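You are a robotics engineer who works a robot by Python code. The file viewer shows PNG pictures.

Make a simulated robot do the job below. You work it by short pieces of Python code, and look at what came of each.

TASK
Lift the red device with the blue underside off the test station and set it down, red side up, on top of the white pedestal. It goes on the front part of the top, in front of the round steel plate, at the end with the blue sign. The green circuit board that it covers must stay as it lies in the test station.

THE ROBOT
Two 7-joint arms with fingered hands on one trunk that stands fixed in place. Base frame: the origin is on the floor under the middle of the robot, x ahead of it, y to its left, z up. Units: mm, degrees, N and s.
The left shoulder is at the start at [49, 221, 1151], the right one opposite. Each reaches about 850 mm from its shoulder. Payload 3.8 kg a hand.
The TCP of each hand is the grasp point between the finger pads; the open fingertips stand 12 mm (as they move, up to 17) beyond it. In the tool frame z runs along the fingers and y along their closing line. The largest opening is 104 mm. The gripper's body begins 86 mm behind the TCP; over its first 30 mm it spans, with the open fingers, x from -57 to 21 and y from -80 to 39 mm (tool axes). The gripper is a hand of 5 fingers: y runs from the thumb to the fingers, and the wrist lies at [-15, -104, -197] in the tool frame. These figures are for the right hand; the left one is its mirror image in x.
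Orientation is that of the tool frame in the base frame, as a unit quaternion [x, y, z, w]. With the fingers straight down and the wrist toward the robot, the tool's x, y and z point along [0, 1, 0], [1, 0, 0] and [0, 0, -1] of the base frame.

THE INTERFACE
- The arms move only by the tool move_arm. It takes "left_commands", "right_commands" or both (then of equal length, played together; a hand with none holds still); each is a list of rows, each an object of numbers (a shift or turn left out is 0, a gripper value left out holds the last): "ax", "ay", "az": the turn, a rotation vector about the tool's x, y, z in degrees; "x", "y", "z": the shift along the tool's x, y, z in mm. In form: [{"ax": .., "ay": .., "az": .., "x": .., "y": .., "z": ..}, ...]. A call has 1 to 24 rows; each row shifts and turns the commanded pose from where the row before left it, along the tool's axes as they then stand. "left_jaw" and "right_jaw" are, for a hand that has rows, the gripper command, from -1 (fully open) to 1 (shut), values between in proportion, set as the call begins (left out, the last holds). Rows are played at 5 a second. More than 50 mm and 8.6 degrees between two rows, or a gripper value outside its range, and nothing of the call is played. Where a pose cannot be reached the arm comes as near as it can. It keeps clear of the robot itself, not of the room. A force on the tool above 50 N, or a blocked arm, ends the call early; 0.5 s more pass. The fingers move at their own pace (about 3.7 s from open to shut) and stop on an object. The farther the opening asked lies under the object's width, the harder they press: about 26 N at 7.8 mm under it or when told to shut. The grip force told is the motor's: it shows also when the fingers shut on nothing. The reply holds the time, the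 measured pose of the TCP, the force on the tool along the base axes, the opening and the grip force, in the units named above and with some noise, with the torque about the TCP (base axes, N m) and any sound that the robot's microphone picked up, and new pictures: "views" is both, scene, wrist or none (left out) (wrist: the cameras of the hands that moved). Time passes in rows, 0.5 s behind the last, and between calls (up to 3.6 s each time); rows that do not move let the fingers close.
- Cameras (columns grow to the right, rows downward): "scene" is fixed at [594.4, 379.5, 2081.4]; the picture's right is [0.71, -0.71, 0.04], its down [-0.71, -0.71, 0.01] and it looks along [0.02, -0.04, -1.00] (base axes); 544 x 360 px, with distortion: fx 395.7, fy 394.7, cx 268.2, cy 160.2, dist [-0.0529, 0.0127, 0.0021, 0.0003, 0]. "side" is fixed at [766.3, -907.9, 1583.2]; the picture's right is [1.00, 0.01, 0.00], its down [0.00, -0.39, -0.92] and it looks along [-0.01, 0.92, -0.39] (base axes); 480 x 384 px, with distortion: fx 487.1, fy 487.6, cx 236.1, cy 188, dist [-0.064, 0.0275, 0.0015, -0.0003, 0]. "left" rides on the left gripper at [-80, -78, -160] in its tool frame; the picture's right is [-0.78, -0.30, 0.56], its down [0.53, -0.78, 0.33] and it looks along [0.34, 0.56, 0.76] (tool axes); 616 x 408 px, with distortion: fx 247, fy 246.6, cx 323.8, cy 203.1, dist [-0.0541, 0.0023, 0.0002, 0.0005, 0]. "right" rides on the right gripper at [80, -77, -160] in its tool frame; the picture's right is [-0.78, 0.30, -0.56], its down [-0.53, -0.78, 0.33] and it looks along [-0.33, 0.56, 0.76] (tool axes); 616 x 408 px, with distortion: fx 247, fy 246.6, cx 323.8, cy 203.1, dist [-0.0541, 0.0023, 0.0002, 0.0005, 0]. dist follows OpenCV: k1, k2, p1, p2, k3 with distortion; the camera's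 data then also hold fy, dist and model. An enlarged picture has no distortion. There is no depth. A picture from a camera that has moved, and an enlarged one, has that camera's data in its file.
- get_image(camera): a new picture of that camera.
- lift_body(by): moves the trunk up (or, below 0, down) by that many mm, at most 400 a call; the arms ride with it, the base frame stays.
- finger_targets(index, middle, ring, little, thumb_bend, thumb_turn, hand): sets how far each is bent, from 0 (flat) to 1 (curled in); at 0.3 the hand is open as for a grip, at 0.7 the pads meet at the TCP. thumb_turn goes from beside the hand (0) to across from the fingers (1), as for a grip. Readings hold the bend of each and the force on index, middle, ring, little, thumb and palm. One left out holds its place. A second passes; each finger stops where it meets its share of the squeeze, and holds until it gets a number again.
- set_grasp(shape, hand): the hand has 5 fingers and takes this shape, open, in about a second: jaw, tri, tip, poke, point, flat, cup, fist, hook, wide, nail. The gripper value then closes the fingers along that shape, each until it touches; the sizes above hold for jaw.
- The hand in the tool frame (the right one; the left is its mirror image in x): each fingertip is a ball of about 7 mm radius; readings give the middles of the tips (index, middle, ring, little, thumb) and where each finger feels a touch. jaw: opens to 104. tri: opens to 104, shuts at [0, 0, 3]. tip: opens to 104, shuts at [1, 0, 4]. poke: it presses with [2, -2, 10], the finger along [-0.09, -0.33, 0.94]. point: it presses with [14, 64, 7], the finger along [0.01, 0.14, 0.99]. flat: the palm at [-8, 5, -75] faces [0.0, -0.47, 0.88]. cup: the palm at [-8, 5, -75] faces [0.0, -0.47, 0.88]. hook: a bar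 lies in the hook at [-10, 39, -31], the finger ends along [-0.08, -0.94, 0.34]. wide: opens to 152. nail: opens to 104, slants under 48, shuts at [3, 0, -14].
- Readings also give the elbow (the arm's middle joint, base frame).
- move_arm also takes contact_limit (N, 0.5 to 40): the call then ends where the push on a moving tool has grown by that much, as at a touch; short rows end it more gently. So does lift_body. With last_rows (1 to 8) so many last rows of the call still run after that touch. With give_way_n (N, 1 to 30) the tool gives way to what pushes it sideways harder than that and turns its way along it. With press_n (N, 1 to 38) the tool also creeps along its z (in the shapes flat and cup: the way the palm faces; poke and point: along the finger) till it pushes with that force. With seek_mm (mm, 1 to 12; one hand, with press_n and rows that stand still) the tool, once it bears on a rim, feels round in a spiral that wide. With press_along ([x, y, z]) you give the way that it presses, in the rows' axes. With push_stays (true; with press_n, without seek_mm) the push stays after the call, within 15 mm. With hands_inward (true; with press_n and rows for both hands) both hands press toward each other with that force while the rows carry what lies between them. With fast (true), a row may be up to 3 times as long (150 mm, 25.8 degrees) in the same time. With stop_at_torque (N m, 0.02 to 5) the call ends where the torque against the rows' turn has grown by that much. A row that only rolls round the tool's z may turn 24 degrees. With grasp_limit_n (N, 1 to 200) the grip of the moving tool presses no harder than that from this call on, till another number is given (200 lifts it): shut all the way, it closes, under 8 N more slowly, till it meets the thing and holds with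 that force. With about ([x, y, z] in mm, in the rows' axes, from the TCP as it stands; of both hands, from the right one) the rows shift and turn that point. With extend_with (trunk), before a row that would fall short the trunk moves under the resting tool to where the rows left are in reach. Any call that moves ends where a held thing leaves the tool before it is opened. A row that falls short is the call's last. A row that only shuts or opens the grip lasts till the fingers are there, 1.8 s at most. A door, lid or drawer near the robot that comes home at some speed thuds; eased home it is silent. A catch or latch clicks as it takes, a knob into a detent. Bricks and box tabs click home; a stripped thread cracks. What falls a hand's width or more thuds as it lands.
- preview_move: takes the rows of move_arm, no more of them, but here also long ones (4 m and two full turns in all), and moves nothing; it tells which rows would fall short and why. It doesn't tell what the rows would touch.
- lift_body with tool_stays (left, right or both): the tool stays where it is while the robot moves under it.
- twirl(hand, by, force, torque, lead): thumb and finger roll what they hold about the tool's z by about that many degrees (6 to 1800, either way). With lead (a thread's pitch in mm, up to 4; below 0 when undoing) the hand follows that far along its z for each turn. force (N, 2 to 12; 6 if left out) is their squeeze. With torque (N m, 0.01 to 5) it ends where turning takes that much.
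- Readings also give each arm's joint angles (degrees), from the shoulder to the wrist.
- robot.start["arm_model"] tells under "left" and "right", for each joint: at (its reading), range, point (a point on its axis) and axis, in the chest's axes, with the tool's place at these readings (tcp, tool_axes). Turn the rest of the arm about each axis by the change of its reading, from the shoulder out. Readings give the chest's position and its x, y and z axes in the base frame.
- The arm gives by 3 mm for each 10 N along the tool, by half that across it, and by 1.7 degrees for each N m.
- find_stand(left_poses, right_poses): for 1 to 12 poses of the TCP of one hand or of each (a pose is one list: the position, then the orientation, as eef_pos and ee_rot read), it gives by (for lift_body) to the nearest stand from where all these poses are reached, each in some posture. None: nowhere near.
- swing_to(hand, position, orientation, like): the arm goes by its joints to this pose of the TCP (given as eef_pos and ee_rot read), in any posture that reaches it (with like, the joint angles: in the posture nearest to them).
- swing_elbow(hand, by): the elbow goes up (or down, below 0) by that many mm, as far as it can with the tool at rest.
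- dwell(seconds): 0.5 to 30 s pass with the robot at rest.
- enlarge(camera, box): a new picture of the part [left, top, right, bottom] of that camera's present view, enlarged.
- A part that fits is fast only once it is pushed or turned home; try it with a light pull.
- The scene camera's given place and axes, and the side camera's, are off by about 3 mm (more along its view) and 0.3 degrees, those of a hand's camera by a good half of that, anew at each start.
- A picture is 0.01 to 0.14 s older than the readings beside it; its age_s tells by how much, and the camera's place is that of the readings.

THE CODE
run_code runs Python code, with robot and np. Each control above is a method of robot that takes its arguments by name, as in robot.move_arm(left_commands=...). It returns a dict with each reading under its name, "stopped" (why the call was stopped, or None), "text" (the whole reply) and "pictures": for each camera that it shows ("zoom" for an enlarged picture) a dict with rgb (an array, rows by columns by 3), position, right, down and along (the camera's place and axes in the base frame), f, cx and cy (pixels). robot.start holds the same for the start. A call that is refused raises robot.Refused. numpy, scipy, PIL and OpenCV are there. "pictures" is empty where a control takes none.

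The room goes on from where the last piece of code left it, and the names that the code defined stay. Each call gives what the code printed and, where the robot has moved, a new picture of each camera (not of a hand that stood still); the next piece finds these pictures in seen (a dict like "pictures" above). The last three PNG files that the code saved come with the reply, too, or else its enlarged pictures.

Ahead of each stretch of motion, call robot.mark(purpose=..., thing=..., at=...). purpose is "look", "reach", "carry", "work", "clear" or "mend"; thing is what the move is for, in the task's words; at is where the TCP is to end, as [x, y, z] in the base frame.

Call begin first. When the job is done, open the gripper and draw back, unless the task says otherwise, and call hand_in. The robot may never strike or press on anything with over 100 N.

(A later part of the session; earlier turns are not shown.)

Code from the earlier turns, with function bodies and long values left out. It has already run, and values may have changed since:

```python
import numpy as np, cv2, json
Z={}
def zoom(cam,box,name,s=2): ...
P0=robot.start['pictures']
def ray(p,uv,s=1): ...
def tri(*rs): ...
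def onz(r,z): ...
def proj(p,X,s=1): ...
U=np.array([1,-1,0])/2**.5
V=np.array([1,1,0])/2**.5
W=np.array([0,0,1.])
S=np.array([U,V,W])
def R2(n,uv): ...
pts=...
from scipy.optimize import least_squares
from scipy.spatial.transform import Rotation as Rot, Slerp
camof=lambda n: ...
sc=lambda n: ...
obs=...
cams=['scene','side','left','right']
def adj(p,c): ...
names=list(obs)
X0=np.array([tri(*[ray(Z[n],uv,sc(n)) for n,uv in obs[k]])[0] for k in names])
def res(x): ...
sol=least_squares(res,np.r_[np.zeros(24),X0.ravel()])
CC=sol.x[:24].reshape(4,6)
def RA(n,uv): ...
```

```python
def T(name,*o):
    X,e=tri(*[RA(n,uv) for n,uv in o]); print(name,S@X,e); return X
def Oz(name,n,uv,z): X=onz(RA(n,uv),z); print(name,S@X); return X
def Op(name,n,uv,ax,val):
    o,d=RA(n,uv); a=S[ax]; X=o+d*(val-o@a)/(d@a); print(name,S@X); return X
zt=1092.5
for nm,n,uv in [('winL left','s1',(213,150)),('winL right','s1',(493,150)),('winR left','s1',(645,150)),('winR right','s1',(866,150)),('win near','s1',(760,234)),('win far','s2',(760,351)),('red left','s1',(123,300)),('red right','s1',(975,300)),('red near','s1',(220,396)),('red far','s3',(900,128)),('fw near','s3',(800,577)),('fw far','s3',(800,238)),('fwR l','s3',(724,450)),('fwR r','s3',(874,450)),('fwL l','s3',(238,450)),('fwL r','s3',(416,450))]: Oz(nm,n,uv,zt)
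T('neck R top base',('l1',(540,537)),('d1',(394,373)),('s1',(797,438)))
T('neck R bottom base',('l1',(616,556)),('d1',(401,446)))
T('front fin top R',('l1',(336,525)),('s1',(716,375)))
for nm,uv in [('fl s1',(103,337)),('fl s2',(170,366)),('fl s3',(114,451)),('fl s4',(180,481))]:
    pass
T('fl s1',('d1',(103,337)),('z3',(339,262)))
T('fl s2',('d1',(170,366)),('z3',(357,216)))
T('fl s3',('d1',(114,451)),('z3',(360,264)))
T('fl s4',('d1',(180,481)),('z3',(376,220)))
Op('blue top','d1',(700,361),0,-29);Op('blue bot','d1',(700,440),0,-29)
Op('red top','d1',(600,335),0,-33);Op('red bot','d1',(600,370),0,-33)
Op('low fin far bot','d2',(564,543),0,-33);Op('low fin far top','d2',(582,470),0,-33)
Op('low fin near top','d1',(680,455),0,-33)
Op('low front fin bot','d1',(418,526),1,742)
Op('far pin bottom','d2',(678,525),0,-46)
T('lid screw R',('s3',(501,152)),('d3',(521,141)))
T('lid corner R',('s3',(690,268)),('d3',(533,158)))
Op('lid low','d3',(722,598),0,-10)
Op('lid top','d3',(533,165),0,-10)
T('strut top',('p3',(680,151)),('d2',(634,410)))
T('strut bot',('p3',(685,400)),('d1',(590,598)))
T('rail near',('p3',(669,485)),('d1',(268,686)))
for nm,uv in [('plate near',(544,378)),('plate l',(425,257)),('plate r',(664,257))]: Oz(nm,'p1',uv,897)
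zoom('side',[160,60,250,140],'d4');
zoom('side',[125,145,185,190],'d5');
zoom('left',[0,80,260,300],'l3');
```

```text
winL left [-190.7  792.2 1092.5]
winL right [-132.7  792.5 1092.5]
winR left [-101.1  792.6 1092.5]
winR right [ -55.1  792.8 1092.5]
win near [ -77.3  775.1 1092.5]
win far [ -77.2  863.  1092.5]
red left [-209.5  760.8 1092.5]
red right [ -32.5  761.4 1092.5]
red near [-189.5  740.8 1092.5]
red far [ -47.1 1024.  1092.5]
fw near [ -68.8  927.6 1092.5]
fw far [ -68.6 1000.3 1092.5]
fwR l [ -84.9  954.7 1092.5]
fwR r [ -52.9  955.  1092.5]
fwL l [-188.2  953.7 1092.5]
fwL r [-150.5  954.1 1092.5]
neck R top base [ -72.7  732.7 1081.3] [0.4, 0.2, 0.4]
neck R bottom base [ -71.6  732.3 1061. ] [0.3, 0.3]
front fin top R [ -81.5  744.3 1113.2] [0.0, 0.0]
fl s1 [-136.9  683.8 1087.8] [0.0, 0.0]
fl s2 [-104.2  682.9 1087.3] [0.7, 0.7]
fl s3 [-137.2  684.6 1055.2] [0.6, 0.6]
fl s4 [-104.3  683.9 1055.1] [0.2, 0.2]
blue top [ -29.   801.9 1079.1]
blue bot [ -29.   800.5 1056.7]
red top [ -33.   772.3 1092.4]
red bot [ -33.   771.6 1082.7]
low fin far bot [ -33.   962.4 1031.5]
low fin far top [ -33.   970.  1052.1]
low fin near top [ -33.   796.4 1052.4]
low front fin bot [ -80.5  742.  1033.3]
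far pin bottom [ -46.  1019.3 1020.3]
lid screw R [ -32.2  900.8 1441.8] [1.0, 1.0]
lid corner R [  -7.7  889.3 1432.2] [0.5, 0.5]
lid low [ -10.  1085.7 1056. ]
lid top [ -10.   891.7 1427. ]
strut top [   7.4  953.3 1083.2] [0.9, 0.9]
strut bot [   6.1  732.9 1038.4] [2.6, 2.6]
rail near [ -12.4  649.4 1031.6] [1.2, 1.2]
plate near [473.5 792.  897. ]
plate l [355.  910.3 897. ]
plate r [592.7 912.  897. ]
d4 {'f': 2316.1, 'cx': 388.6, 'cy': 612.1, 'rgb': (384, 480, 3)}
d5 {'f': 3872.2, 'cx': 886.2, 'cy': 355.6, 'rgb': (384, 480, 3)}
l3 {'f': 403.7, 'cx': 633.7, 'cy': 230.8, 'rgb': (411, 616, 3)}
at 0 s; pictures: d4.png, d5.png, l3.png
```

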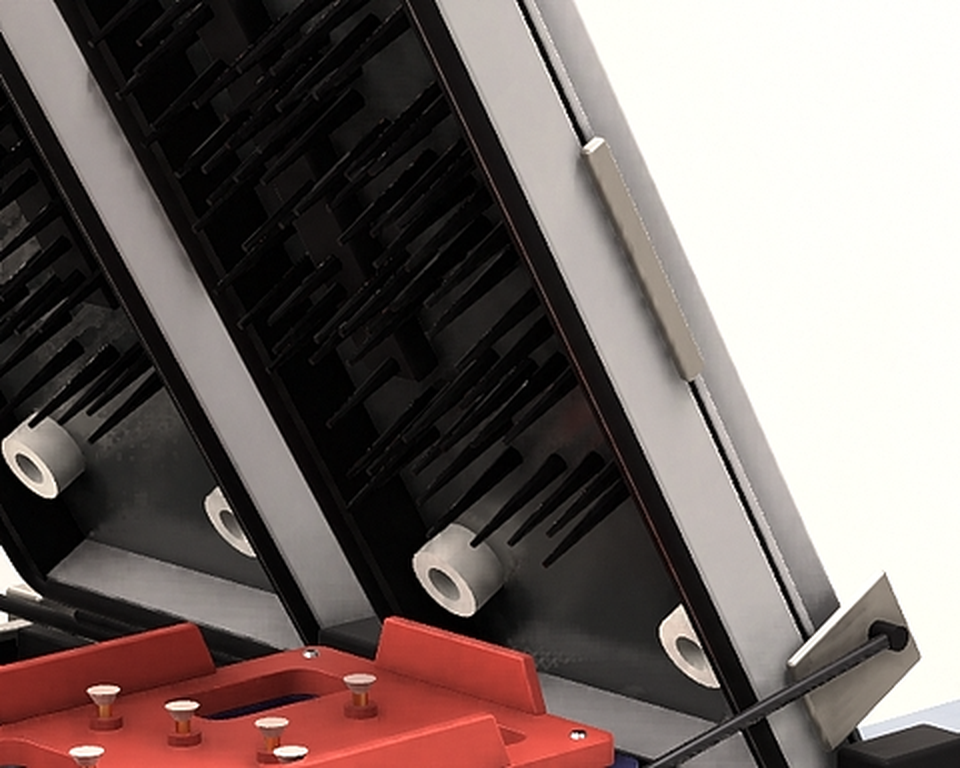

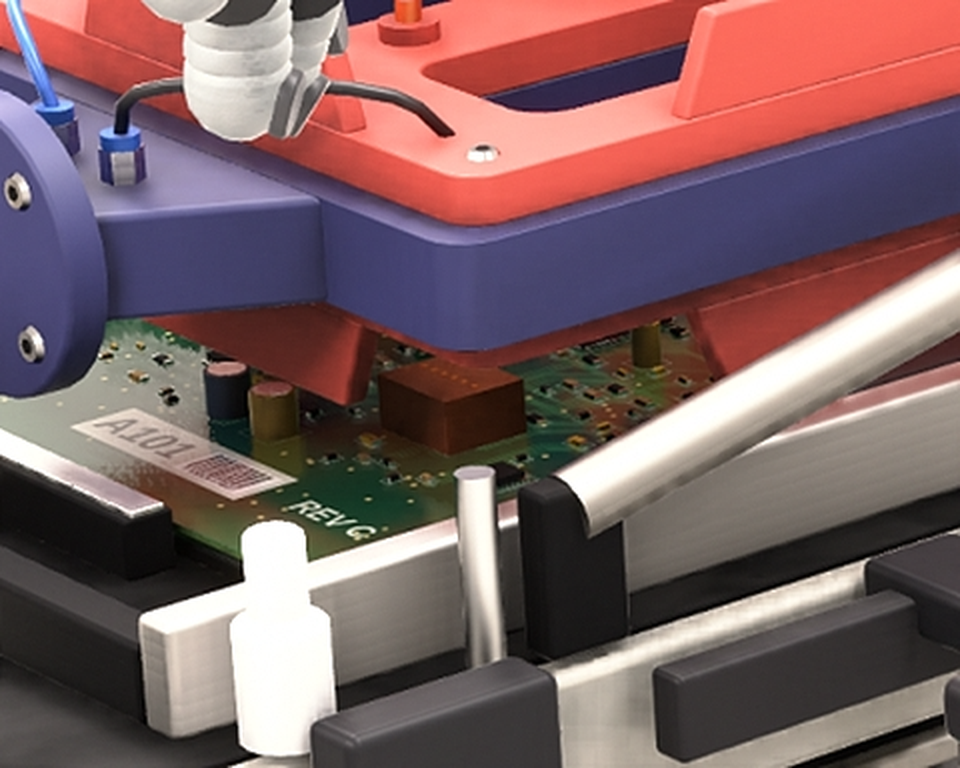

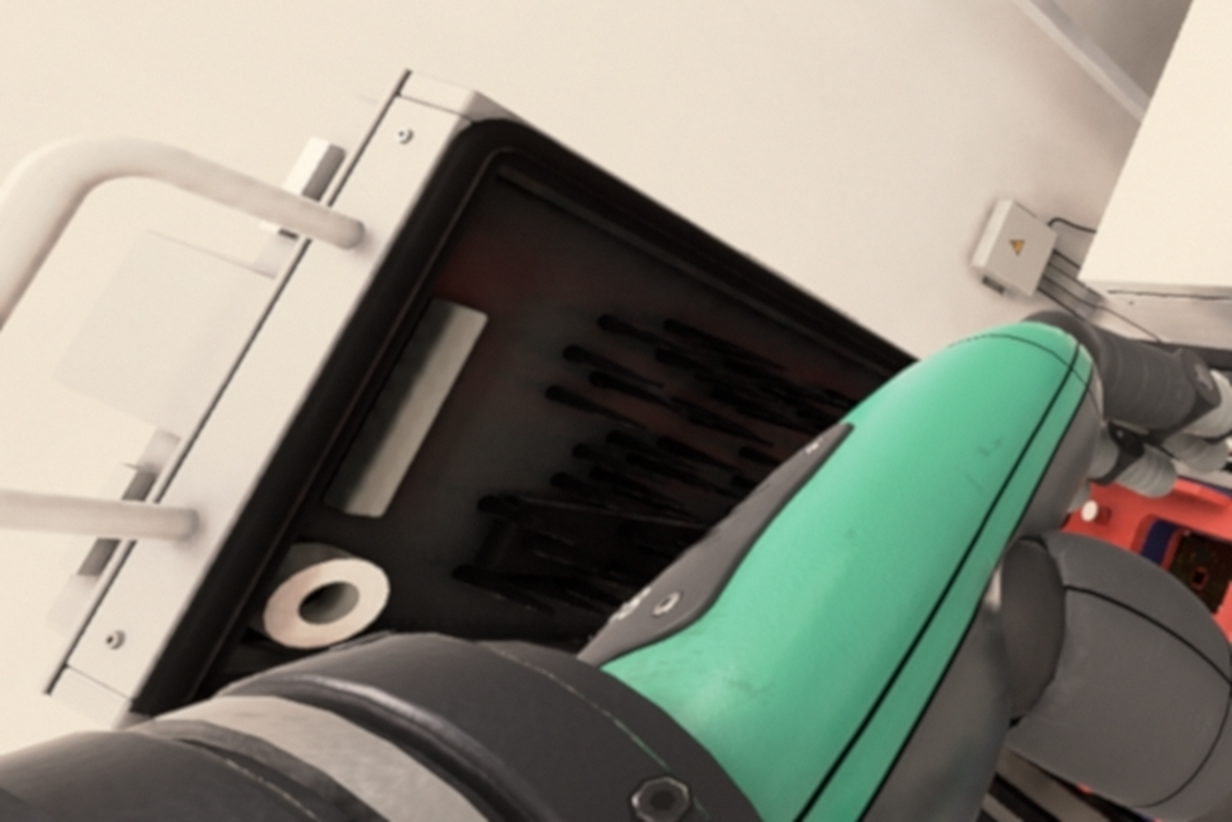

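```python
B=lambda u,v,z: S.T@np.array([u,v,z],float)
def Rg(th=20,yaw=0):
    t=np.radians(th); y=-U; z=-W*np.cos(t)+V*np.sin(t); x=np.cross(y,z)
    return Rot.from_euler('z',yaw,degrees=True)*Rot.from_matrix(np.c_[x,y,z])
def rows_from(p,R,poses):
    rows=[]
    for p2,R2_ in poses:
        d=R.inv().apply(p2-p); a=np.degrees((R.inv()*R2_).as_rotvec())
        rows.append(dict(x=float(d[0]),y=float(d[1]),z=float(d[2]),ax=float(a[0]),ay=float(a[1]),az=float(a[2])))
        p,R=p2,R2_
    return rows
def mx(rows): return max(np.linalg.norm([r['x'],r['y'],r['z']]) for r in rows),max(np.linalg.norm([r['ax'],r['ay'],r['az']]) for r in rows)
def ease(n,a=3,b=4):
    w=np.ones(n)
    for i in range(a): w[i]=(i+1)/(a+1)
    for i in range(b): w[-1-i]=(i+1)/(b+1)
    return np.clip(np.cumsum(w)/w.sum(),0,1)
def bez(P,t):
    P=[np.array(p,float) for p in P]
    while len(P)>1: P=[a*(1-t)+b*t for a,b in zip(P[:-1],P[1:])]
    return P[0]
p0=np.array(robot.start['left_eef_pos']); R0=Rot.from_quat(robot.start['left_ee_rot'])
pre=B(-117,832,1140); Rp=Rg(20)
sl=Slerp([0,1],Rot.concatenate([R0,Rp]))
poses=[(bez([p0,B(-110,770,1240),pre],t),sl(t)) for t in ease(22)]
rows=rows_from(p0,R0,poses); print(mx(rows))
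for p,R in poses[::3]: print(S@p,S@(p+R.apply([15,-104,-197])),S@(p+R.apply([-80,-78,-160])))
print(robot.preview_move(left_commands=rows)['text'])
allp=poses[3::4]+[poses[-1],(B(-117,844,1072),Rp),(B(-117,844,1095),Rp),(B(-117,760,1160),Rp),(B(0,690,1165),Rg(20,-25)),(B(150,660,1150),Rg(20,-55)),(B(300,650,1090),Rg(20,-80)),(B(440,642,980),Rg(20,-90)),(B(440,642,933),Rg(20,-90))]
r=robot.preview_move(left_commands=rows_from(p0,R0,allp)); print(r)
print(robot.find_stand(left_poses=[list(p)+list(R.as_quat()) for p,R in allp[5:]])['text'])
```

```text
(np.float64(18.58425646770654), np.float64(7.336225573430834))
[ -80.4  601.2 1285. ] [-163.6  535.2 1481.4] [ -76.4  489.2 1444.8]
[ -87.4  641.4 1272.8] [-157.8  549.4 1463.7] [ -59.6  530.6 1431. ]
[ -95.6  689.8 1254. ] [-138.4  571.  1438.2] [ -38.4  590.9 1412.2]
[-102.6  732.4 1232.4] [-109.5  599.  1411.4] [ -22.5  655.2 1392.8]
[-108.4  769.1 1208. ] [ -76.2  635.6 1384.1] [ -15.2  720.5 1372.4]
[-112.9  800.  1180.7] [ -44.3  680.8 1356.7] [ -18.3  782.6 1350.6]
[-116.   823.5 1152.7] [ -20.5  728.9 1331. ] [ -31.   833.6 1328.1]
[-117.  832. 1140.] [ -13.   750.5 1320. ] [ -39.   852.5 1317.7]
every row is in reach
left fingertips at the last pose, as now bent (base frame): [[468.0, 717.0, 1140.0], [456.0, 707.0, 1133.0], [443.0, 695.0, 1131.0], [431.0, 679.0, 1144.0], [547.0, 630.0, 1139.0]]
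{'stopped': None, 'text': 'left hand would fall short: row 13, 14 (row 13: joint 1, 2 at its end (1 is at the shoulder); short by 102.0 mm and 6.0 degrees; another posture of the arm reaches the last pose; with extend_with the robot looks for a place from which the rows are in reach)\nleft fingertips at the last pose, as now bent (base frame): [[810.0, 180.0, 933.0], [800.0, 191.0, 926.0], [788.0, 204.0, 924.0], [771.0, 217.0, 937.0], [723.0, 101.0, 931.0]]', 'left hand would fall short': 'row 13, 14 (row 13: joint 1, 2 at its end (1 is at the shoulder); short by 102.0 mm and 6.0 degrees; another posture of the arm reaches the last pose; with extend_with the robot looks for a place from which the rows are in reach)', 'left fingertips at the last pose, as now bent (base frame)': [[810.0, 180.0, 933.0], [800.0, 191.0, 926.0], [788.0, 204.0, 924.0], [771.0, 217.0, 937.0], [723.0, 101.0, 931.0]], 'pictures': {}}
by: None
at 0 s; pictures: scene, side
```

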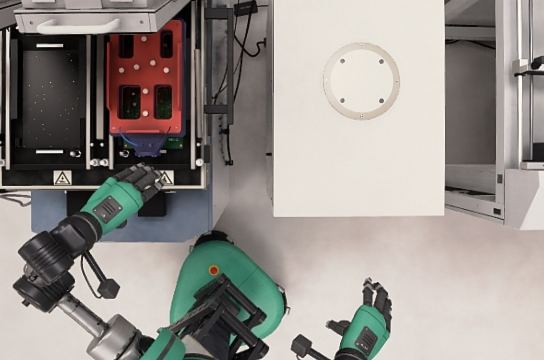

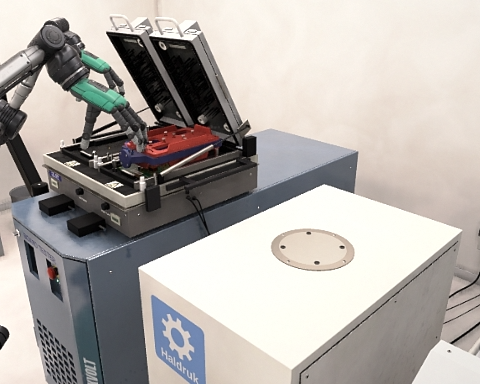

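```python
AM=robot.start['arm_model']
chest_p=np.array(robot.start['chest position']); chest_R=np.array(robot.start['chest axes']).T
def fk(q,side='left',cp=None,cR=None):
    m=AM[side]; cp=chest_p if cp is None else cp; cR=chest_R if cR is None else cR
    R=np.eye(3); t=np.zeros(3); J=[]
    for i in range(7):
        a=np.array(m['axis'][i]); a/=np.linalg.norm(a); p=np.array(m['point'][i])
        J.append(cp+cR@(R@p+t))
        Ri=cv2.Rodrigues(a*np.radians(q[i]-m['at'][i]))[0]
        t=R@(p-Ri@p)+t; R=R@Ri
    return cp+cR@(R@np.array(m['tcp'])+t), cR@R@np.array(m['tool_axes']).T, np.array(J)
q0=np.array(robot.start['left_joint angles']); print(fk(q0))
lo,hi=np.array(AM['left']['range']).T
def swivel(J):
    s,e,w=J[1],J[3],J[5]; n=(w-s)/np.linalg.norm(w-s); d=-W+n*n[2]; d/=np.linalg.norm(d); o=np.cross(n,d); r=e-s
    return np.degrees(np.arctan2(r@o,r@d))
def ik(p,R,sw,qi,cp=None,cR=None):
    Rm=R.as_matrix()
    def f(q):
        a,b,J=fk(q,'left',cp,cR)
        return np.r_[a-p,200*cv2.Rodrigues(b@Rm.T)[0].ravel(),0.5*((swivel(J)-sw+180)%360-180)]
    s=least_squares(f,np.clip(qi,lo+.1,hi-.1),bounds=(lo,hi),max_nfev=60)
    return s.x,np.linalg.norm(s.fun)
print('start swivel',swivel(fk(q0)[2]))
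rng=np.random.default_rng(0)
for nm,(p,R) in {'grasp':(B(-117,844,1072),Rp),'place':(B(440,642,933),Rg(20,-90)),'above':(B(440,642,980),Rg(20,-90))}.items():
    print(nm, np.linalg.norm(p+R.apply([15,-104,-197])-fk(q0)[2][1]), robot.find_stand(left_poses=[list(p)+list(R.as_quat())])['text'])
    for sw in (0,30,60,90,120,150,180):
        out=[]
        for k in range(8):
            q,e=ik(p,R,sw,rng.uniform(lo,hi))
            if e<1 and not any(np.abs(q-o).max()<3 for o in out): out.append(q)
        print(sw,[o.round().tolist() for o in out])
```

```text
(array([ 364.5,  477.9, 1286. ]), array([[ 0.,  1.,  0.],
       [ 1., -0.,  0.],
       [ 0.,  0., -1.]]), array([[  49.3,  151.8, 1149.9],
       [  49.3,  220.8, 1149.9],
       [  49.1,  307.5, 1162.9],
       [  66.2,  506. , 1217.1],
       [ 128.3,  521.6, 1305.4],
       [ 259.9,  492.5, 1483.1],
       [ 293. ,  492.7, 1439.2]]))
start swivel 54.31629045115855
grasp 590.6075800353094 by: 0.0
0 [[79.0, 33.0, 10.0, 48.0, 138.0, 106.0, -90.0], [79.0, 33.0, 10.0, 48.0, -42.0, -106.0, 90.0]]
30 [[80.0, 46.0, -18.0, 48.0, -11.0, -111.0, 100.0]]
60 [[92.0, 56.0, -54.0, 48.0, 21.0, -110.0, 112.0]]
90 [[-65.0, 121.0, 79.0, 48.0, -128.0, 103.0, -58.0], [115.0, 59.0, -101.0, 48.0, -128.0, 103.0, -58.0], [-65.0, 121.0, 79.0, 48.0, 52.0, -103.0, 122.0]]
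120 [[134.0, 52.0, -144.0, 48.0, 80.0, -93.0, 127.0], [-46.0, 128.0, 36.0, 48.0, 80.0, -93.0, 127.0]]
150 [[-39.0, 140.0, 4.0, 48.0, 108.0, -81.0, 126.0]]
180 []
place 593.3010791725635 by: -200.0
0 [[69.0, -8.0, -4.0, 47.0, -20.0, -72.0, 61.0], [69.0, -8.0, -4.0, 47.0, 160.0, 72.0, -119.0]]
30 [[73.0, 4.0, -32.0, 47.0, 4.0, -74.0, 72.0]]
60 [[82.0, 12.0, -60.0, 47.0, 29.0, -70.0, 84.0], [82.0, 12.0, -60.0, 47.0, -151.0, 70.0, -97.0]]
90 [[94.0, 16.0, -91.0, 47.0, -127.0, 63.0, -87.0], [94.0, 16.0, -91.0, 47.0, 53.0, -63.0, 93.0]]
120 [[107.0, 12.0, -121.0, 47.0, 78.0, -53.0, 98.0]]
150 []
180 []
above 592.2412366453563 by: -100.0
0 [[74.0, -8.0, -4.0, 47.0, -20.0, -77.0, 59.0], [74.0, -8.0, -4.0, 47.0, 160.0, 77.0, -121.0]]
30 [[77.0, 4.0, -31.0, 47.0, 6.0, -78.0, 71.0]]
60 [[86.0, 12.0, -59.0, 47.0, -149.0, 74.0, -98.0], [86.0, 13.0, -59.0, 47.0, 31.0, -74.0, 82.0]]
90 [[99.0, 16.0, -90.0, 47.0, 56.0, -67.0, 90.0], [99.0, 16.0, -90.0, 47.0, -124.0, 67.0, -90.0]]
120 [[111.0, 13.0, -120.0, 47.0, -98.0, 56.0, -85.0], [111.0, 13.0, -120.0, 47.0, 81.0, -56.0, 95.0]]
150 [[120.0, 4.0, -147.0, 47.0, -72.0, 46.0, -86.0], [120.0, 4.0, -147.0, 47.0, 108.0, -46.0, 94.0]]
180 []
at 0 s; pictures: scene, side
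```

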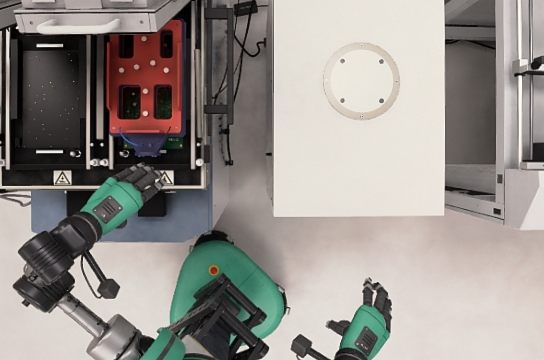

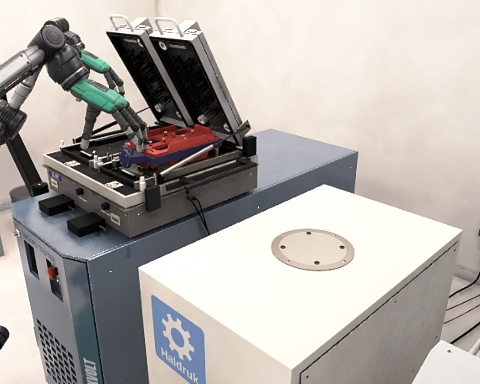

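```python
tail=[(B(-117,844,1072),Rp),(B(-117,844,1095),Rp),(B(-117,760,1160),Rp),(B(0,690,1165),Rg(20,-25)),(B(150,660,1150),Rg(20,-55)),(B(300,650,1090),Rg(20,-80)),(B(440,642,980),Rg(20,-90)),(B(440,642,933),Rg(20,-90))]
for c in [(-100,620,1180),(-90,600,1170),(-130,620,1190),(-130,590,1190),(-160,600,1190),(-110,680,1190),(-160,660,1200),(-200,600,1200),(-150,540,1190)]:
    ps=[(bez([p0,B(*c),B(-117,790,1200),pre],t),sl(t)) for t in ease(16)]
    r=robot.preview_move(left_commands=rows_from(p0,R0,ps+tail)); print(c,r['text'].split('\n')[0][:200])
for sw in (30,60,75):
    q1,e=ik(B(-117,810,1185),Rg(20),sw,[92,56,-54,48,21,-110,112]); print(sw,q1,e)
    for t in np.linspace(0,1,9):
        p,R,J=fk(q0+(q1-q0)*t); print('  ',S@p,S@J[5],S@(p+R@[-80,-78,-160]),S@J[3],S@R[:,2])
```

```text
(-100, 620, 1180) left hand would fall short: row 23, 24 (row 23: joint 1, 2 at its end (1 is at the shoulder); short by 107.0 mm and 6.0 degrees; another posture of the arm reaches the last pose; with extend_with the 
(-90, 600, 1170) left hand would fall short: row 23, 24 (row 23: joint 1, 2 at its end (1 is at the shoulder); short by 107.0 mm and 6.0 degrees; another posture of the arm reaches the last pose; with extend_with the 
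(-130, 620, 1190) left hand would fall short: row 23, 24 (row 23: joint 1, 2 at its end (1 is at the shoulder); short by 107.0 mm and 6.0 degrees; another posture of the arm reaches the last pose; with extend_with the 
(-130, 590, 1190) left hand would fall short: row 23, 24 (row 23: joint 1, 2 at its end (1 is at the shoulder); short by 107.0 mm and 6.0 degrees; another posture of the arm reaches the last pose; with extend_with the 
(-160, 600, 1190) left hand would fall short: row 23, 24 (row 23: joint 1, 2 at its end (1 is at the shoulder); short by 107.0 mm and 6.0 degrees; another posture of the arm reaches the last pose; with extend_with the 
(-110, 680, 1190) left hand would fall short: row 23, 24 (row 23: joint 1, 2 at its end (1 is at the shoulder); short by 107.0 mm and 6.0 degrees; another posture of the arm reaches the last pose; with extend_with the 
(-160, 660, 1200) left hand would fall short: row 23, 24 (row 23: joint 1, 2 at its end (1 is at the shoulder); short by 107.0 mm and 6.0 degrees; another posture of the arm reaches the last pose; with extend_with the 
(-200, 600, 1200) left hand would fall short: row 23, 24 (row 23: joint 1, 2 at its end (1 is at the shoulder); short by 107.0 mm and 6.0 degrees; another posture of the arm reaches the last pose; with extend_with the 
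(-150, 540, 1190) left hand would fall short: row 23, 24 (row 23: joint 1, 2 at its end (1 is at the shoulder); short by 107.0 mm and 6.0 degrees; another posture of the arm reaches the last pose; with extend_with the 
30 [  94.4   36.4   -4.7   45.6  -37.4 -115.    84.3] 13.189159136280812
   [ -80.2  595.7 1286. ] [-164.5  532.  1483.1] [ -78.7  483.7 1445.8] [-311.   404.6 1217.1] [-0.  0. -1.]
   [-150.1  657.8 1263.9] [-232.3  570.2 1452.6] [-129.4  560.9 1432. ] [-316.9  407.9 1178.9] [ 0.2 -0.  -1. ]
   [-204.4  707.3 1220.3] [-276.1  609.4 1408.1] [-175.   638.2 1400.4] [-308.4  417.  1142.8] [ 0.3 -0.  -1. ]
   [-233.4  746.  1166.2] [-290.1  649.7 1359.9] [-203.5  709.6 1355.5] [-286.3  431.  1113.7] [ 0.4 -0.  -0.9]
   [-235.4  775.8 1116.4] [-273.   688.8 1318.9] [-206.8  770.3 1309.3] [-252.8  447.7 1095.6] [ 0.4 -0.  -0.9]
   [-215.8  798.  1085. ] [-228.4  722.3 1295. ] [-184.7  816.4 1276.7] [-211.   464.2 1091.3] [ 0.4  0.  -0.9]
   [-184.   813.5 1082.5] [-163.6  744.6 1294.3] [-143.3  845.3 1270.7] [-164.8  477.3 1102. ] [ 0.3  0.1 -0.9]
   [-149.   821.2 1115.5] [ -88.   750.  1318.5] [ -91.5  853.6 1299.1] [-118.   483.6 1127.3] [ 0.2  0.2 -1. ]
   [-117.2  816.3 1185.5] [ -11.4  734.5 1364.7] [ -37.6  836.5 1362.5] [ -74.5  480.4 1165.1] [-0.   0.3 -0.9]
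60 [ 123.1   56.2  -90.    47.2   40.3 -115.   111.4] 9.184169928343401
   [ -80.2  595.7 1286. ] [-164.5  532.  1483.1] [ -78.7  483.7 1445.8] [-311.   404.6 1217.1] [-0.  0. -1.]
   [-117.9  639.3 1241.5] [-203.2  585.4 1441.1] [-101.6  565.5 1421.4] [-316.5  406.7 1188.8] [ 0.1 -0.2 -1. ]
   [-134.8  675.6 1187.9] [-219.3  634.6 1390.8] [-115.1  644.9 1379.6] [-310.1  415.4 1162.5] [ 0.3 -0.3 -0.9]
   [-130.7  705.4 1135.1] [-208.8  677.1 1342.8] [-111.   714.  1329.1] [-292.8  429.1 1143.2] [ 0.4 -0.4 -0.8]
   [-112.8  730.  1093.3] [-174.9  710.1 1307.3] [ -90.2  768.1 1283.4] [-267.3  445.2 1134.9] [ 0.4 -0.3 -0.8]
   [ -92.2  752.3 1071. ] [-127.   731.6 1290.9] [ -61.6  806.5 1255.9] [-237.3  460.4 1140.1] [ 0.4 -0.3 -0.9]
   [ -80.6  775.1 1075. ] [ -77.   741.3 1296. ] [ -37.8  831.  1257. ] [-207.   471.6 1158.9] [ 0.4 -0.1 -0.9]
   [ -87.3  798.2 1111.6] [ -36.4  740.7 1321.7] [ -28.9  841.8 1292.6] [-180.6  475.7 1189.9] [ 0.2  0.1 -1. ]
   [-117.4  813.9 1185.1] [ -14.5  731.7 1365.9] [ -40.3  833.9 1363.3] [-161.7  470.5 1229.7] [ 0.   0.3 -0.9]
75 [ 125.5   56.7  -94.8   48.6   43.5 -115.   113. ] 2.446881926693477
   [ -80.2  595.7 1286. ] [-164.5  532.  1483.1] [ -78.7  483.7 1445.8] [-311.   404.6 1217.1] [-0.  0. -1.]
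   [-116.3  638.1 1240.3] [-201.5  585.6 1440.3] [-100.   565.3 1420.6] [-316.5  406.6 1189. ] [ 0.1 -0.2 -1. ]
   [-131.1  673.3 1186.1] [-215.8  634.9 1389.5] [-111.5  644.3 1378.1] [-310.1  415.4 1162.8] [ 0.3 -0.3 -0.9]
   [-125.2  702.  1133.3] [-203.4  677.  1341.3] [-105.3  712.7 1327.2] [-292.8  429.1 1143.9] [ 0.4 -0.4 -0.8]
   [-105.8  725.8 1091.9] [-168.   709.2 1306.1] [ -82.6  765.9 1281.5] [-267.3  445.2 1136.2] [ 0.4 -0.4 -0.8]
   [ -84.9  747.5 1070. ] [-119.4  729.7 1290.2] [ -53.3  803.4 1254.2] [-237.6  460.4 1142.1] [ 0.4 -0.3 -0.9]
   [ -74.3  770.5 1074.3] [ -70.   738.5 1295.6] [ -30.2  827.5 1255.6] [-208.1  471.1 1161.8] [ 0.4 -0.2 -0.9]
   [ -83.3  794.3 1111.2] [ -31.6  737.6 1321.3] [ -23.9  838.5 1291.7] [-182.9  474.6 1193.4] [ 0.2  0.1 -1. ]
   [-117.1  810.9 1185. ] [ -13.1  729.1 1365.3] [ -39.4  831.2 1362.8] [-165.7  468.8 1233.6] [ 0.   0.3 -0.9]
at 0 s; pictures: scene, side
```

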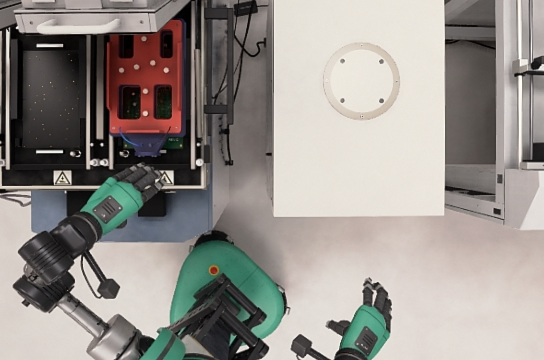

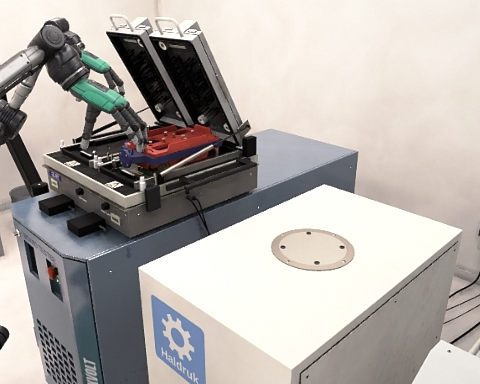

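```python
import time
from scipy.interpolate import CubicSpline, PchipInterpolator
tail=[(B(-117,844,1072),Rp),(B(-117,844,1095),Rp),(B(-110,770,1150),Rg(20,-5)),(B(0,690,1160),Rg(20,-30)),(B(150,660,1150),Rg(20,-55)),(B(300,650,1090),Rg(20,-80)),(B(440,642,980),Rg(20,-90)),(B(440,642,933),Rg(20,-90))]
t0=time.time()
for c,f in [((-80,610,1170),0.0),((-90,630,1170),0.1),((-100,640,1160),0.15),((-100,660,1150),0.25),((-130,630,1160),0.15),((-60,620,1150),0.15),((-100,600,1150),0.25),((-160,620,1160),0.25),((-160,580,1160),0.35),((-100,620,1140),0.35),((-80,596,1140),0.0)]:
    m=B(*c)
    ps=[(p0+(m-p0)*t,sl(f*t)) for t in np.linspace(0,1,7)[1:]]+[(m+(pre-m)*t,sl(min(1,f+(1-f)*t))) for t in np.linspace(0,1,11)[1:]]
    w=m+sl(f).apply([15,-104,-197])
    r=robot.preview_move(left_commands=rows_from(p0,R0,ps+tail)); print(c,f,round(np.linalg.norm(w-[49,513,1150])),r['text'].split('\n')[0][:130])
print(time.time()-t0)
```

```text
(-80, 610, 1170) 0.0 310 left hand would fall short: row 23, 24 (row 23: joint 1, 2 at its end (1 is at the shoulder); short by 105.0 mm and 6.0 degrees; a
(-90, 630, 1170) 0.1 306 left hand would fall short: row 23, 24 (row 23: joint 1, 2 at its end (1 is at the shoulder); short by 105.0 mm and 6.0 degrees; a
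(-100, 640, 1160) 0.15 296 left hand would fall short: row 23, 24 (row 23: joint 1, 2 at its end (1 is at the shoulder); short by 105.0 mm and 6.0 degrees; a
(-100, 660, 1150) 0.25 297 left hand would fall short: row 23, 24 (row 23: joint 1, 2 at its end (1 is at the shoulder); short by 105.0 mm and 6.0 degrees; a
(-130, 630, 1160) 0.15 276 left hand would fall short: row 23, 24 (row 23: joint 1, 2 at its end (1 is at the shoulder); short by 105.0 mm and 6.0 degrees; a
(-60, 620, 1150) 0.15 304 left hand would fall short: row 23, 24 (row 23: joint 1, 2 at its end (1 is at the shoulder); short by 105.0 mm and 6.0 degrees; a
(-100, 600, 1150) 0.25 272 left hand would fall short: row 23, 24 (row 23: joint 1, 2 at its end (1 is at the shoulder); short by 105.0 mm and 6.0 degrees; a
(-160, 620, 1160) 0.25 253 left hand would fall short: row 23, 24 (row 23: joint 1, 2 at its end (1 is at the shoulder); short by 105.0 mm and 6.0 degrees; a
(-160, 580, 1160) 0.35 243 left hand would fall short: row 23, 24 (row 23: joint 1, 2 at its end (1 is at the shoulder); short by 105.0 mm and 6.0 degrees; a
(-100, 620, 1140) 0.35 279 left hand would fall short: row 23, 24 (row 23: joint 1, 2 at its end (1 is at the shoulder); short by 105.0 mm and 6.0 degrees; a
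(-80, 596, 1140) 0.0 283 left hand would fall short: row 23, 24 (row 23: joint 1, 2 at its end (1 is at the shoulder); short by 105.0 mm and 6.0 degrees; a
13.576544284820557
at 0 s; pictures: scene, side
```

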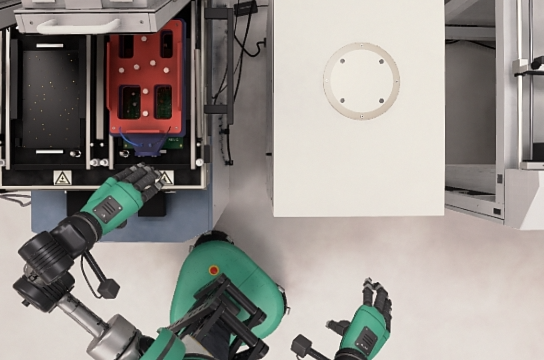

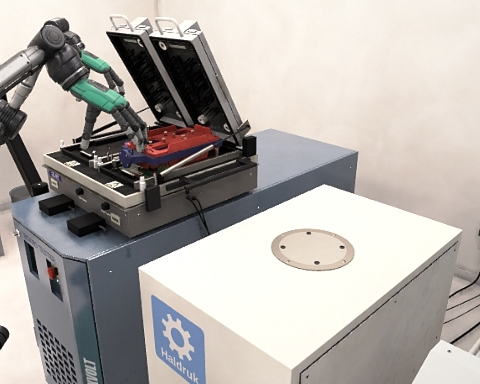

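```python
for c,f in [((-100,680,1215),0.35),((-110,700,1210),0.4),((-120,720,1200),0.5),((-120,740,1200),0.6),((-130,720,1190),0.4),((-130,760,1200),0.7)]:
    for sw in (30,45,60,75):
        q1,e=ik(B(*c),sl(f),sw,[110,70,-54,70,60,-105,50])
        tr=np.array([S@fk(q0+(q1-q0)*t)[0] for t in np.linspace(0,1,21)])
        ln=np.linalg.norm(np.diff(tr,axis=0),axis=1).sum(); d=tr[-1]-tr[0]; dev=np.linalg.norm(np.cross(tr-tr[0],d/np.linalg.norm(d)),axis=1).max()
        print(c,f,sw,q1.round(),round(e,1),'minz',tr[:,2].min().round(),'len',ln.round(),np.linalg.norm(d).round(),'dev',dev.round())
```

```text
(-100, 680, 1215) 0.35 30 [ 170.   92. -117.  102.   65. -103.   45.] 14.0 minz 1212.0 len 148.0 112.0 dev 40.0
(-100, 680, 1215) 0.35 45 [ 170.   92. -117.  101.   65. -103.   45.] 6.6 minz 1212.0 len 148.0 112.0 dev 39.0
(-100, 680, 1215) 0.35 60 [ 114.   91.  -62.  101.   66. -102.   46.] 0.0 minz 1215.0 len 128.0 112.0 dev 25.0
(-100, 680, 1215) 0.35 75 [ 53. 103. -10. 101.  76. -91.  49.] 0.0 minz 1215.0 len 114.0 112.0 dev 9.0
(-110, 700, 1210) 0.4 30 [  56.   70.   10.   99.   40. -115.   38.] 3.0 minz 1206.0 len 168.0 133.0 dev 38.0
(-110, 700, 1210) 0.4 45 [ 170.   91. -119.   99.   61. -102.   50.] 7.5 minz 1207.0 len 162.0 132.0 dev 37.0
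(-110, 700, 1210) 0.4 60 [ 170.   91. -119.   99.   61. -102.   50.] 0.1 minz 1206.0 len 162.0 132.0 dev 37.0
(-110, 700, 1210) 0.4 75 [ 49. 101.  -7.  99.  72. -92.  54.] 0.0 minz 1210.0 len 134.0 132.0 dev 9.0
(-120, 720, 1200) 0.5 30 [  56.   70.    6.   97.   33. -115.   48.] 4.4 minz 1196.0 len 190.0 157.0 dev 39.0
(-120, 720, 1200) 0.5 45 [  56.   75.    3.   97.   39. -113.   52.] 0.0 minz 1198.0 len 178.0 156.0 dev 32.0
(-120, 720, 1200) 0.5 60 [  62.   87.  -13.   97.   52. -105.   60.] 0.0 minz 1200.0 len 162.0 156.0 dev 17.0
(-120, 720, 1200) 0.5 75 [ 170.   89. -124.   97.   56. -103.   62.] 5.2 minz 1194.0 len 182.0 156.0 dev 34.0
(-120, 740, 1200) 0.6 30 [  66.   72.   -9.   92.   29. -115.   60.] 8.0 minz 1189.0 len 215.0 174.0 dev 45.0
(-120, 740, 1200) 0.6 45 [  69.   73.  -12.   92.   31. -115.   62.] 1.0 minz 1190.0 len 212.0 173.0 dev 44.0
(-120, 740, 1200) 0.6 60 [  90.   82.  -41.   92.   43. -110.   70.] 0.0 minz 1192.0 len 197.0 173.0 dev 35.0
(-120, 740, 1200) 0.6 75 [ 170.   83. -130.   92.   55. -103.   76.] 1.1 minz 1180.0 len 220.0 173.0 dev 41.0
(-130, 720, 1190) 0.4 30 [ 170.   94. -120.   97.   59.  -98.   46.] 13.9 minz 1190.0 len 194.0 165.0 dev 41.0
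(-130, 720, 1190) 0.4 45 [ 170.   94. -120.   97.   59.  -99.   46.] 6.5 minz 1190.0 len 193.0 165.0 dev 40.0
(-130, 720, 1190) 0.4 60 [148.  93. -99.  97.  60. -97.  47.] 0.0 minz 1190.0 len 182.0 165.0 dev 31.0
(-130, 720, 1190) 0.4 75 [ 60. 101. -21.  97.  71. -88.  51.] 0.0 minz 1190.0 len 167.0 165.0 dev 12.0
(-130, 760, 1200) 0.7 30 [  81.   73.  -28.   86.   28. -115.   73.] 11.5 minz 1180.0 len 241.0 195.0 dev 49.0
(-130, 760, 1200) 0.7 45 [  85.   74.  -33.   85.   30. -115.   74.] 4.6 minz 1179.0 len 238.0 193.0 dev 49.0
(-130, 760, 1200) 0.7 60 [  98.   78.  -51.   85.   37. -113.   78.] 0.0 minz 1178.0 len 234.0 192.0 dev 46.0
(-130, 760, 1200) 0.7 75 [ 153.   79. -115.   85.   51. -107.   86.] 0.0 minz 1165.0 len 255.0 192.0 dev 56.0
at 0 s; pictures: none, as the robot has not moved
```

```python
mid=B(-120,735,1195); Rm=sl(0.56)
q1,e=ik(mid,Rm,56,[80,80,-30,92,43,-110,66]); print(q1,e)
tr=np.array([S@fk(q0+(q1-q0)*t)[0] for t in np.linspace(0,1,11)]); print(tr[:,2].min())
assert e<1 and q1[1]<86 and 55<q1[0]<120
robot.mark(purpose='reach',thing='red device',at=[float(a) for a in B(-117,844,1073)])
r=robot.swing_to(hand='left',position=mid.tolist(),orientation=Rm.as_quat().tolist(),like=q1.tolist()); print(r['text'])
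last=r
def cur(r): return np.array(r['left_eef_pos']),Rot.from_quat(r['left_ee_rot'])
p,R=cur(r); s2=Slerp([0,1],Rot.concatenate([R,Rp]))
ps=[(bez([p,B(-118,805,1168),pre],t),s2(t)) for t in ease(12,2,3)]
print(robot.preview_move(left_commands=rows_from(p,R,ps+tail))['text'])
```

```text
[  68.7   81.1  -18.1   94.5   42.8 -109.2   63.7] 4.1382633578908315e-13
1192.93171088438
time: 2.2
left_eef_pos: [434.7, 604.1, 1193.4]
left_ee_rot: [0.132, 0.984, 0.044, 0.11]
left_wrist_force: [-0.3, -0.6, -0.5]
left_torque: [0.0, 0.01, 0.02]
left_grip_width: 103.6
left_grasp_force: 0.1
left_shape: jaw
left_bend: [0.3, 0.3, 0.3, 0.3, 0.3, 0.97]
left_finger forces: [0.0, 0.0, 0.0, 0.1, 0.0, 0.0]
left_fingertips: [[-6.5, 58.0, 2.8], [10.9, 59.4, 3.7], [27.1, 60.2, -0.4], [43.5, 56.9, -18.8], [-0.2, -58.9, 2.1]]
left_joint angles: [25.6, 124.8, -9.8, 95.0, 84.4, -75.0, 80.4]
left_elbow: [28.8, 464.1, 1313.3]
right_eef_pos: [515.0, 26.8, 1290.4]
right_ee_rot: [0.706, 0.708, 0.0, 0.001]
right_wrist_force: [-0.6, 0.4, 0.1]
right_torque: [0.0, 0.0, 0.03]
right_grip_width: 103.6
right_grasp_force: 0.1
right_shape: jaw
right_bend: [0.3, 0.3, 0.3, 0.3, 0.3, 0.97]
right_finger forces: [0.0, 0.0, 0.0, 0.0, 0.0, 0.0]
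right_fingertips: [[5.8, 58.3, 3.0], [-11.2, 58.6, 3.6], [-27.0, 59.0, 0.7], [-43.1, 56.5, -19.1], [0.3, -59.1, 2.5]]
right_joint angles: [141.1, 11.3, -90.7, 68.7, -84.3, 92.7, -122.5]
right_elbow: [262.4, -251.0, 1350.2]
trunk travel left (down, up): [-229.0, 227.0]
chest position: [8.4, 0.4, 1157.0]
chest axes: [[0.9908, 0.0, -0.1355], [0.0, 1.0, -0.0002], [0.1355, 0.0002, 0.9908]]
left hand would fall short: row 19, 20 (row 19: joint 1, 2 at its end (1 is at the shoulder); short by 113.0 mm and 6.0 degrees; another posture of the arm reaches the last pose; with extend_with the robot looks for a place from which the rows are in reach)
left fingertips at the last pose, as now bent (base frame): [[812.0, 182.0, 931.0], [801.0, 193.0, 925.0], [790.0, 206.0, 923.0], [773.0, 219.0, 935.0], [725.0, 103.0, 931.0]]
at 2 s; pictures: scene, left, side
```

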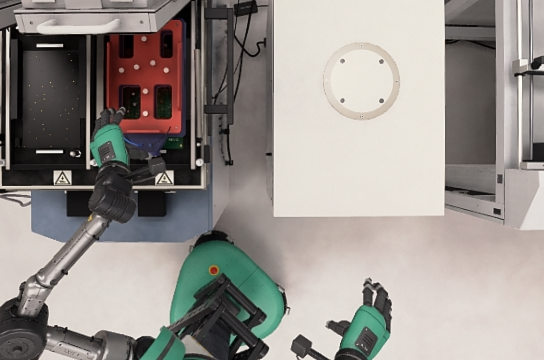

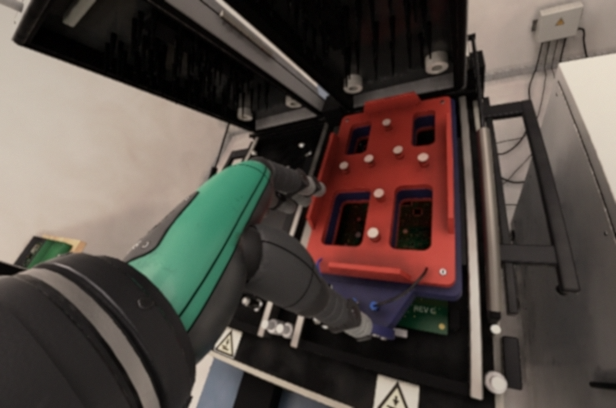

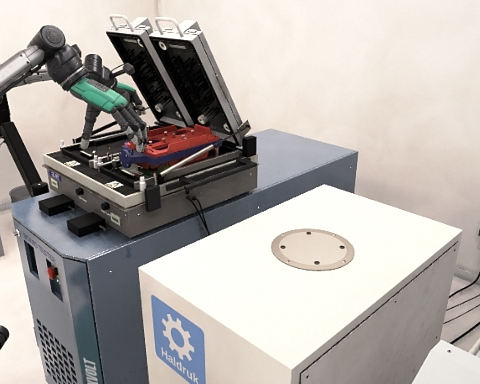

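```python
Z['L1']=seen['left']
zoom('left',[300,170,480,300],'m1');
zoom('left',[320,30,480,160],'m2');
qn=np.array(last['left_joint angles'])
print(fk(qn)[0],fk(qn)[2][5],np.linalg.norm(fk(qn)[2][5]-[49,513,1150]))
Rd=R0
for z in (1200,1100,1000,900,800,700,600):
    print(z,[(x,robot.find_stand(left_poses=[[x,221,z]+list(Rd.as_quat())])['by']) for x in (700,740,780,820,900)])
tips=np.array(last['left_fingertips'])
for c,f in [((-118,800,1180),0.9),((-117,815,1175),1.0),((-118,780,1190),0.75)]:
    for sw in (60,75,90,105,120):
        q1,e=ik(B(*c),sl(f),sw,[130,55,-110,50,60,-105,110])
        F=[fk(qn+(q1-qn)*t) for t in np.linspace(0,1,21)]
        tr=np.array([S@a[0] for a in F]); tz=min((a[0]+tips@a[1].T)[:,2].min() for a in F)
        ln=np.linalg.norm(np.diff(tr,axis=0),axis=1).sum(); d=tr[-1]-tr[0]; dev=np.linalg.norm(np.cross(tr-tr[0],d/np.linalg.norm(d)),axis=1).max()
        print(c,f,sw,q1.round(),round(e,1),'minz',tr[:,2].min().round(),round(tz),'len',ln.round(),np.linalg.norm(d).round(),'dev',dev.round())
```

```text
m1 {'f': 756.8, 'cx': 98.1, 'cy': 103.9, 'rgb': (411, 616, 3)}
m2 {'f': 726.7, 'cx': 71.7, 'cy': 537.8, 'rgb': (411, 616, 3)}
[ 434.8  604.3 1192.4] [ 350.3  496.4 1369.1] 372.87347680919163
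1200 [(700, 100.0), (740, None), (780, None), (820, None), (900, None)]
1100 [(700, 0.0), (740, None), (780, None), (820, None), (900, None)]
1000 [(700, -100.0), (740, -100.0), (780, None), (820, None), (900, None)]
900 [(700, -200.0), (740, -200.0), (780, -200.0), (820, None), (900, None)]
800 [(700, -200.0), (740, -200.0), (780, -200.0), (820, -200.0), (900, None)]
700 [(700, -200.0), (740, -200.0), (780, -200.0), (820, -200.0), (900, None)]
600 [(700, -200.0), (740, -200.0), (780, -200.0), (820, -200.0), (900, None)]
(-118, 800, 1180) 0.9 60 [ 117.   66.  -79.   64.   36. -115.  103.] 5.6 minz 1069.0 1053 len 370.0 68.0 dev 151.0
(-118, 800, 1180) 0.9 75 [ 123.   66.  -89.   64.   41. -114.  105.] 0.0 minz 1055.0 1037 len 393.0 66.0 dev 158.0
(-118, 800, 1180) 0.9 90 [ 142.   64. -119.   64.   56. -108.  110.] 0.0 minz 1010.0 986 len 475.0 66.0 dev 183.0
(-118, 800, 1180) 0.9 105 [ 156.   58. -143.   64.   70. -102.  114.] 0.0 minz 969.0 939 len 566.0 66.0 dev 216.0
(-118, 800, 1180) 0.9 120 [ 157.   56. -147.   64.   73. -100.  114.] 5.8 minz 959.0 928 len 589.0 67.0 dev 226.0
(-117, 815, 1175) 1.0 60 [ 118.   56.  -83.   47.   36. -115.  110.] 7.1 minz 1035.0 1014 len 446.0 85.0 dev 176.0
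(-117, 815, 1175) 1.0 75 [ 121.   57.  -88.   48.   40. -115.  112.] 0.5 minz 1027.0 1005 len 455.0 82.0 dev 179.0
(-117, 815, 1175) 1.0 90 [ 132.   56. -110.   48.   54. -111.  116.] 0.0 minz 989.0 964 len 514.0 82.0 dev 201.0
(-117, 815, 1175) 1.0 105 [ 141.   53. -131.   48.   69. -106.  119.] 0.0 minz 950.0 920 len 589.0 82.0 dev 232.0
(-117, 815, 1175) 1.0 120 [ 147.   48. -147.   48.   81. -101.  121.] 1.2 minz 917.0 884 len 658.0 82.0 dev 265.0
(-118, 780, 1190) 0.75 60 [  99.   72.  -53.   79.   32. -114.   83.] 0.0 minz 1127.0 1120 len 253.0 45.0 dev 111.0
(-118, 780, 1190) 0.75 75 [ 134.   75.  -98.   79.   47. -108.   91.] 0.0 minz 1074.0 1058 len 356.0 45.0 dev 145.0
(-118, 780, 1190) 0.75 90 [ 164.   70. -138.   79.   60. -101.   96.] 0.0 minz 1022.0 996 len 472.0 45.0 dev 174.0
(-118, 780, 1190) 0.75 105 [ 169.   67. -147.   78.   65.  -98.   98.] 4.8 minz 1007.0 979 len 511.0 46.0 dev 185.0
(-118, 780, 1190) 0.75 120 [ 169.   66. -147.   78.   65.  -98.   98.] 12.1 minz 1005.0 978 len 515.0 46.0 dev 186.0
at 2 s; pictures: scene, side, m1.png, m2.png
```

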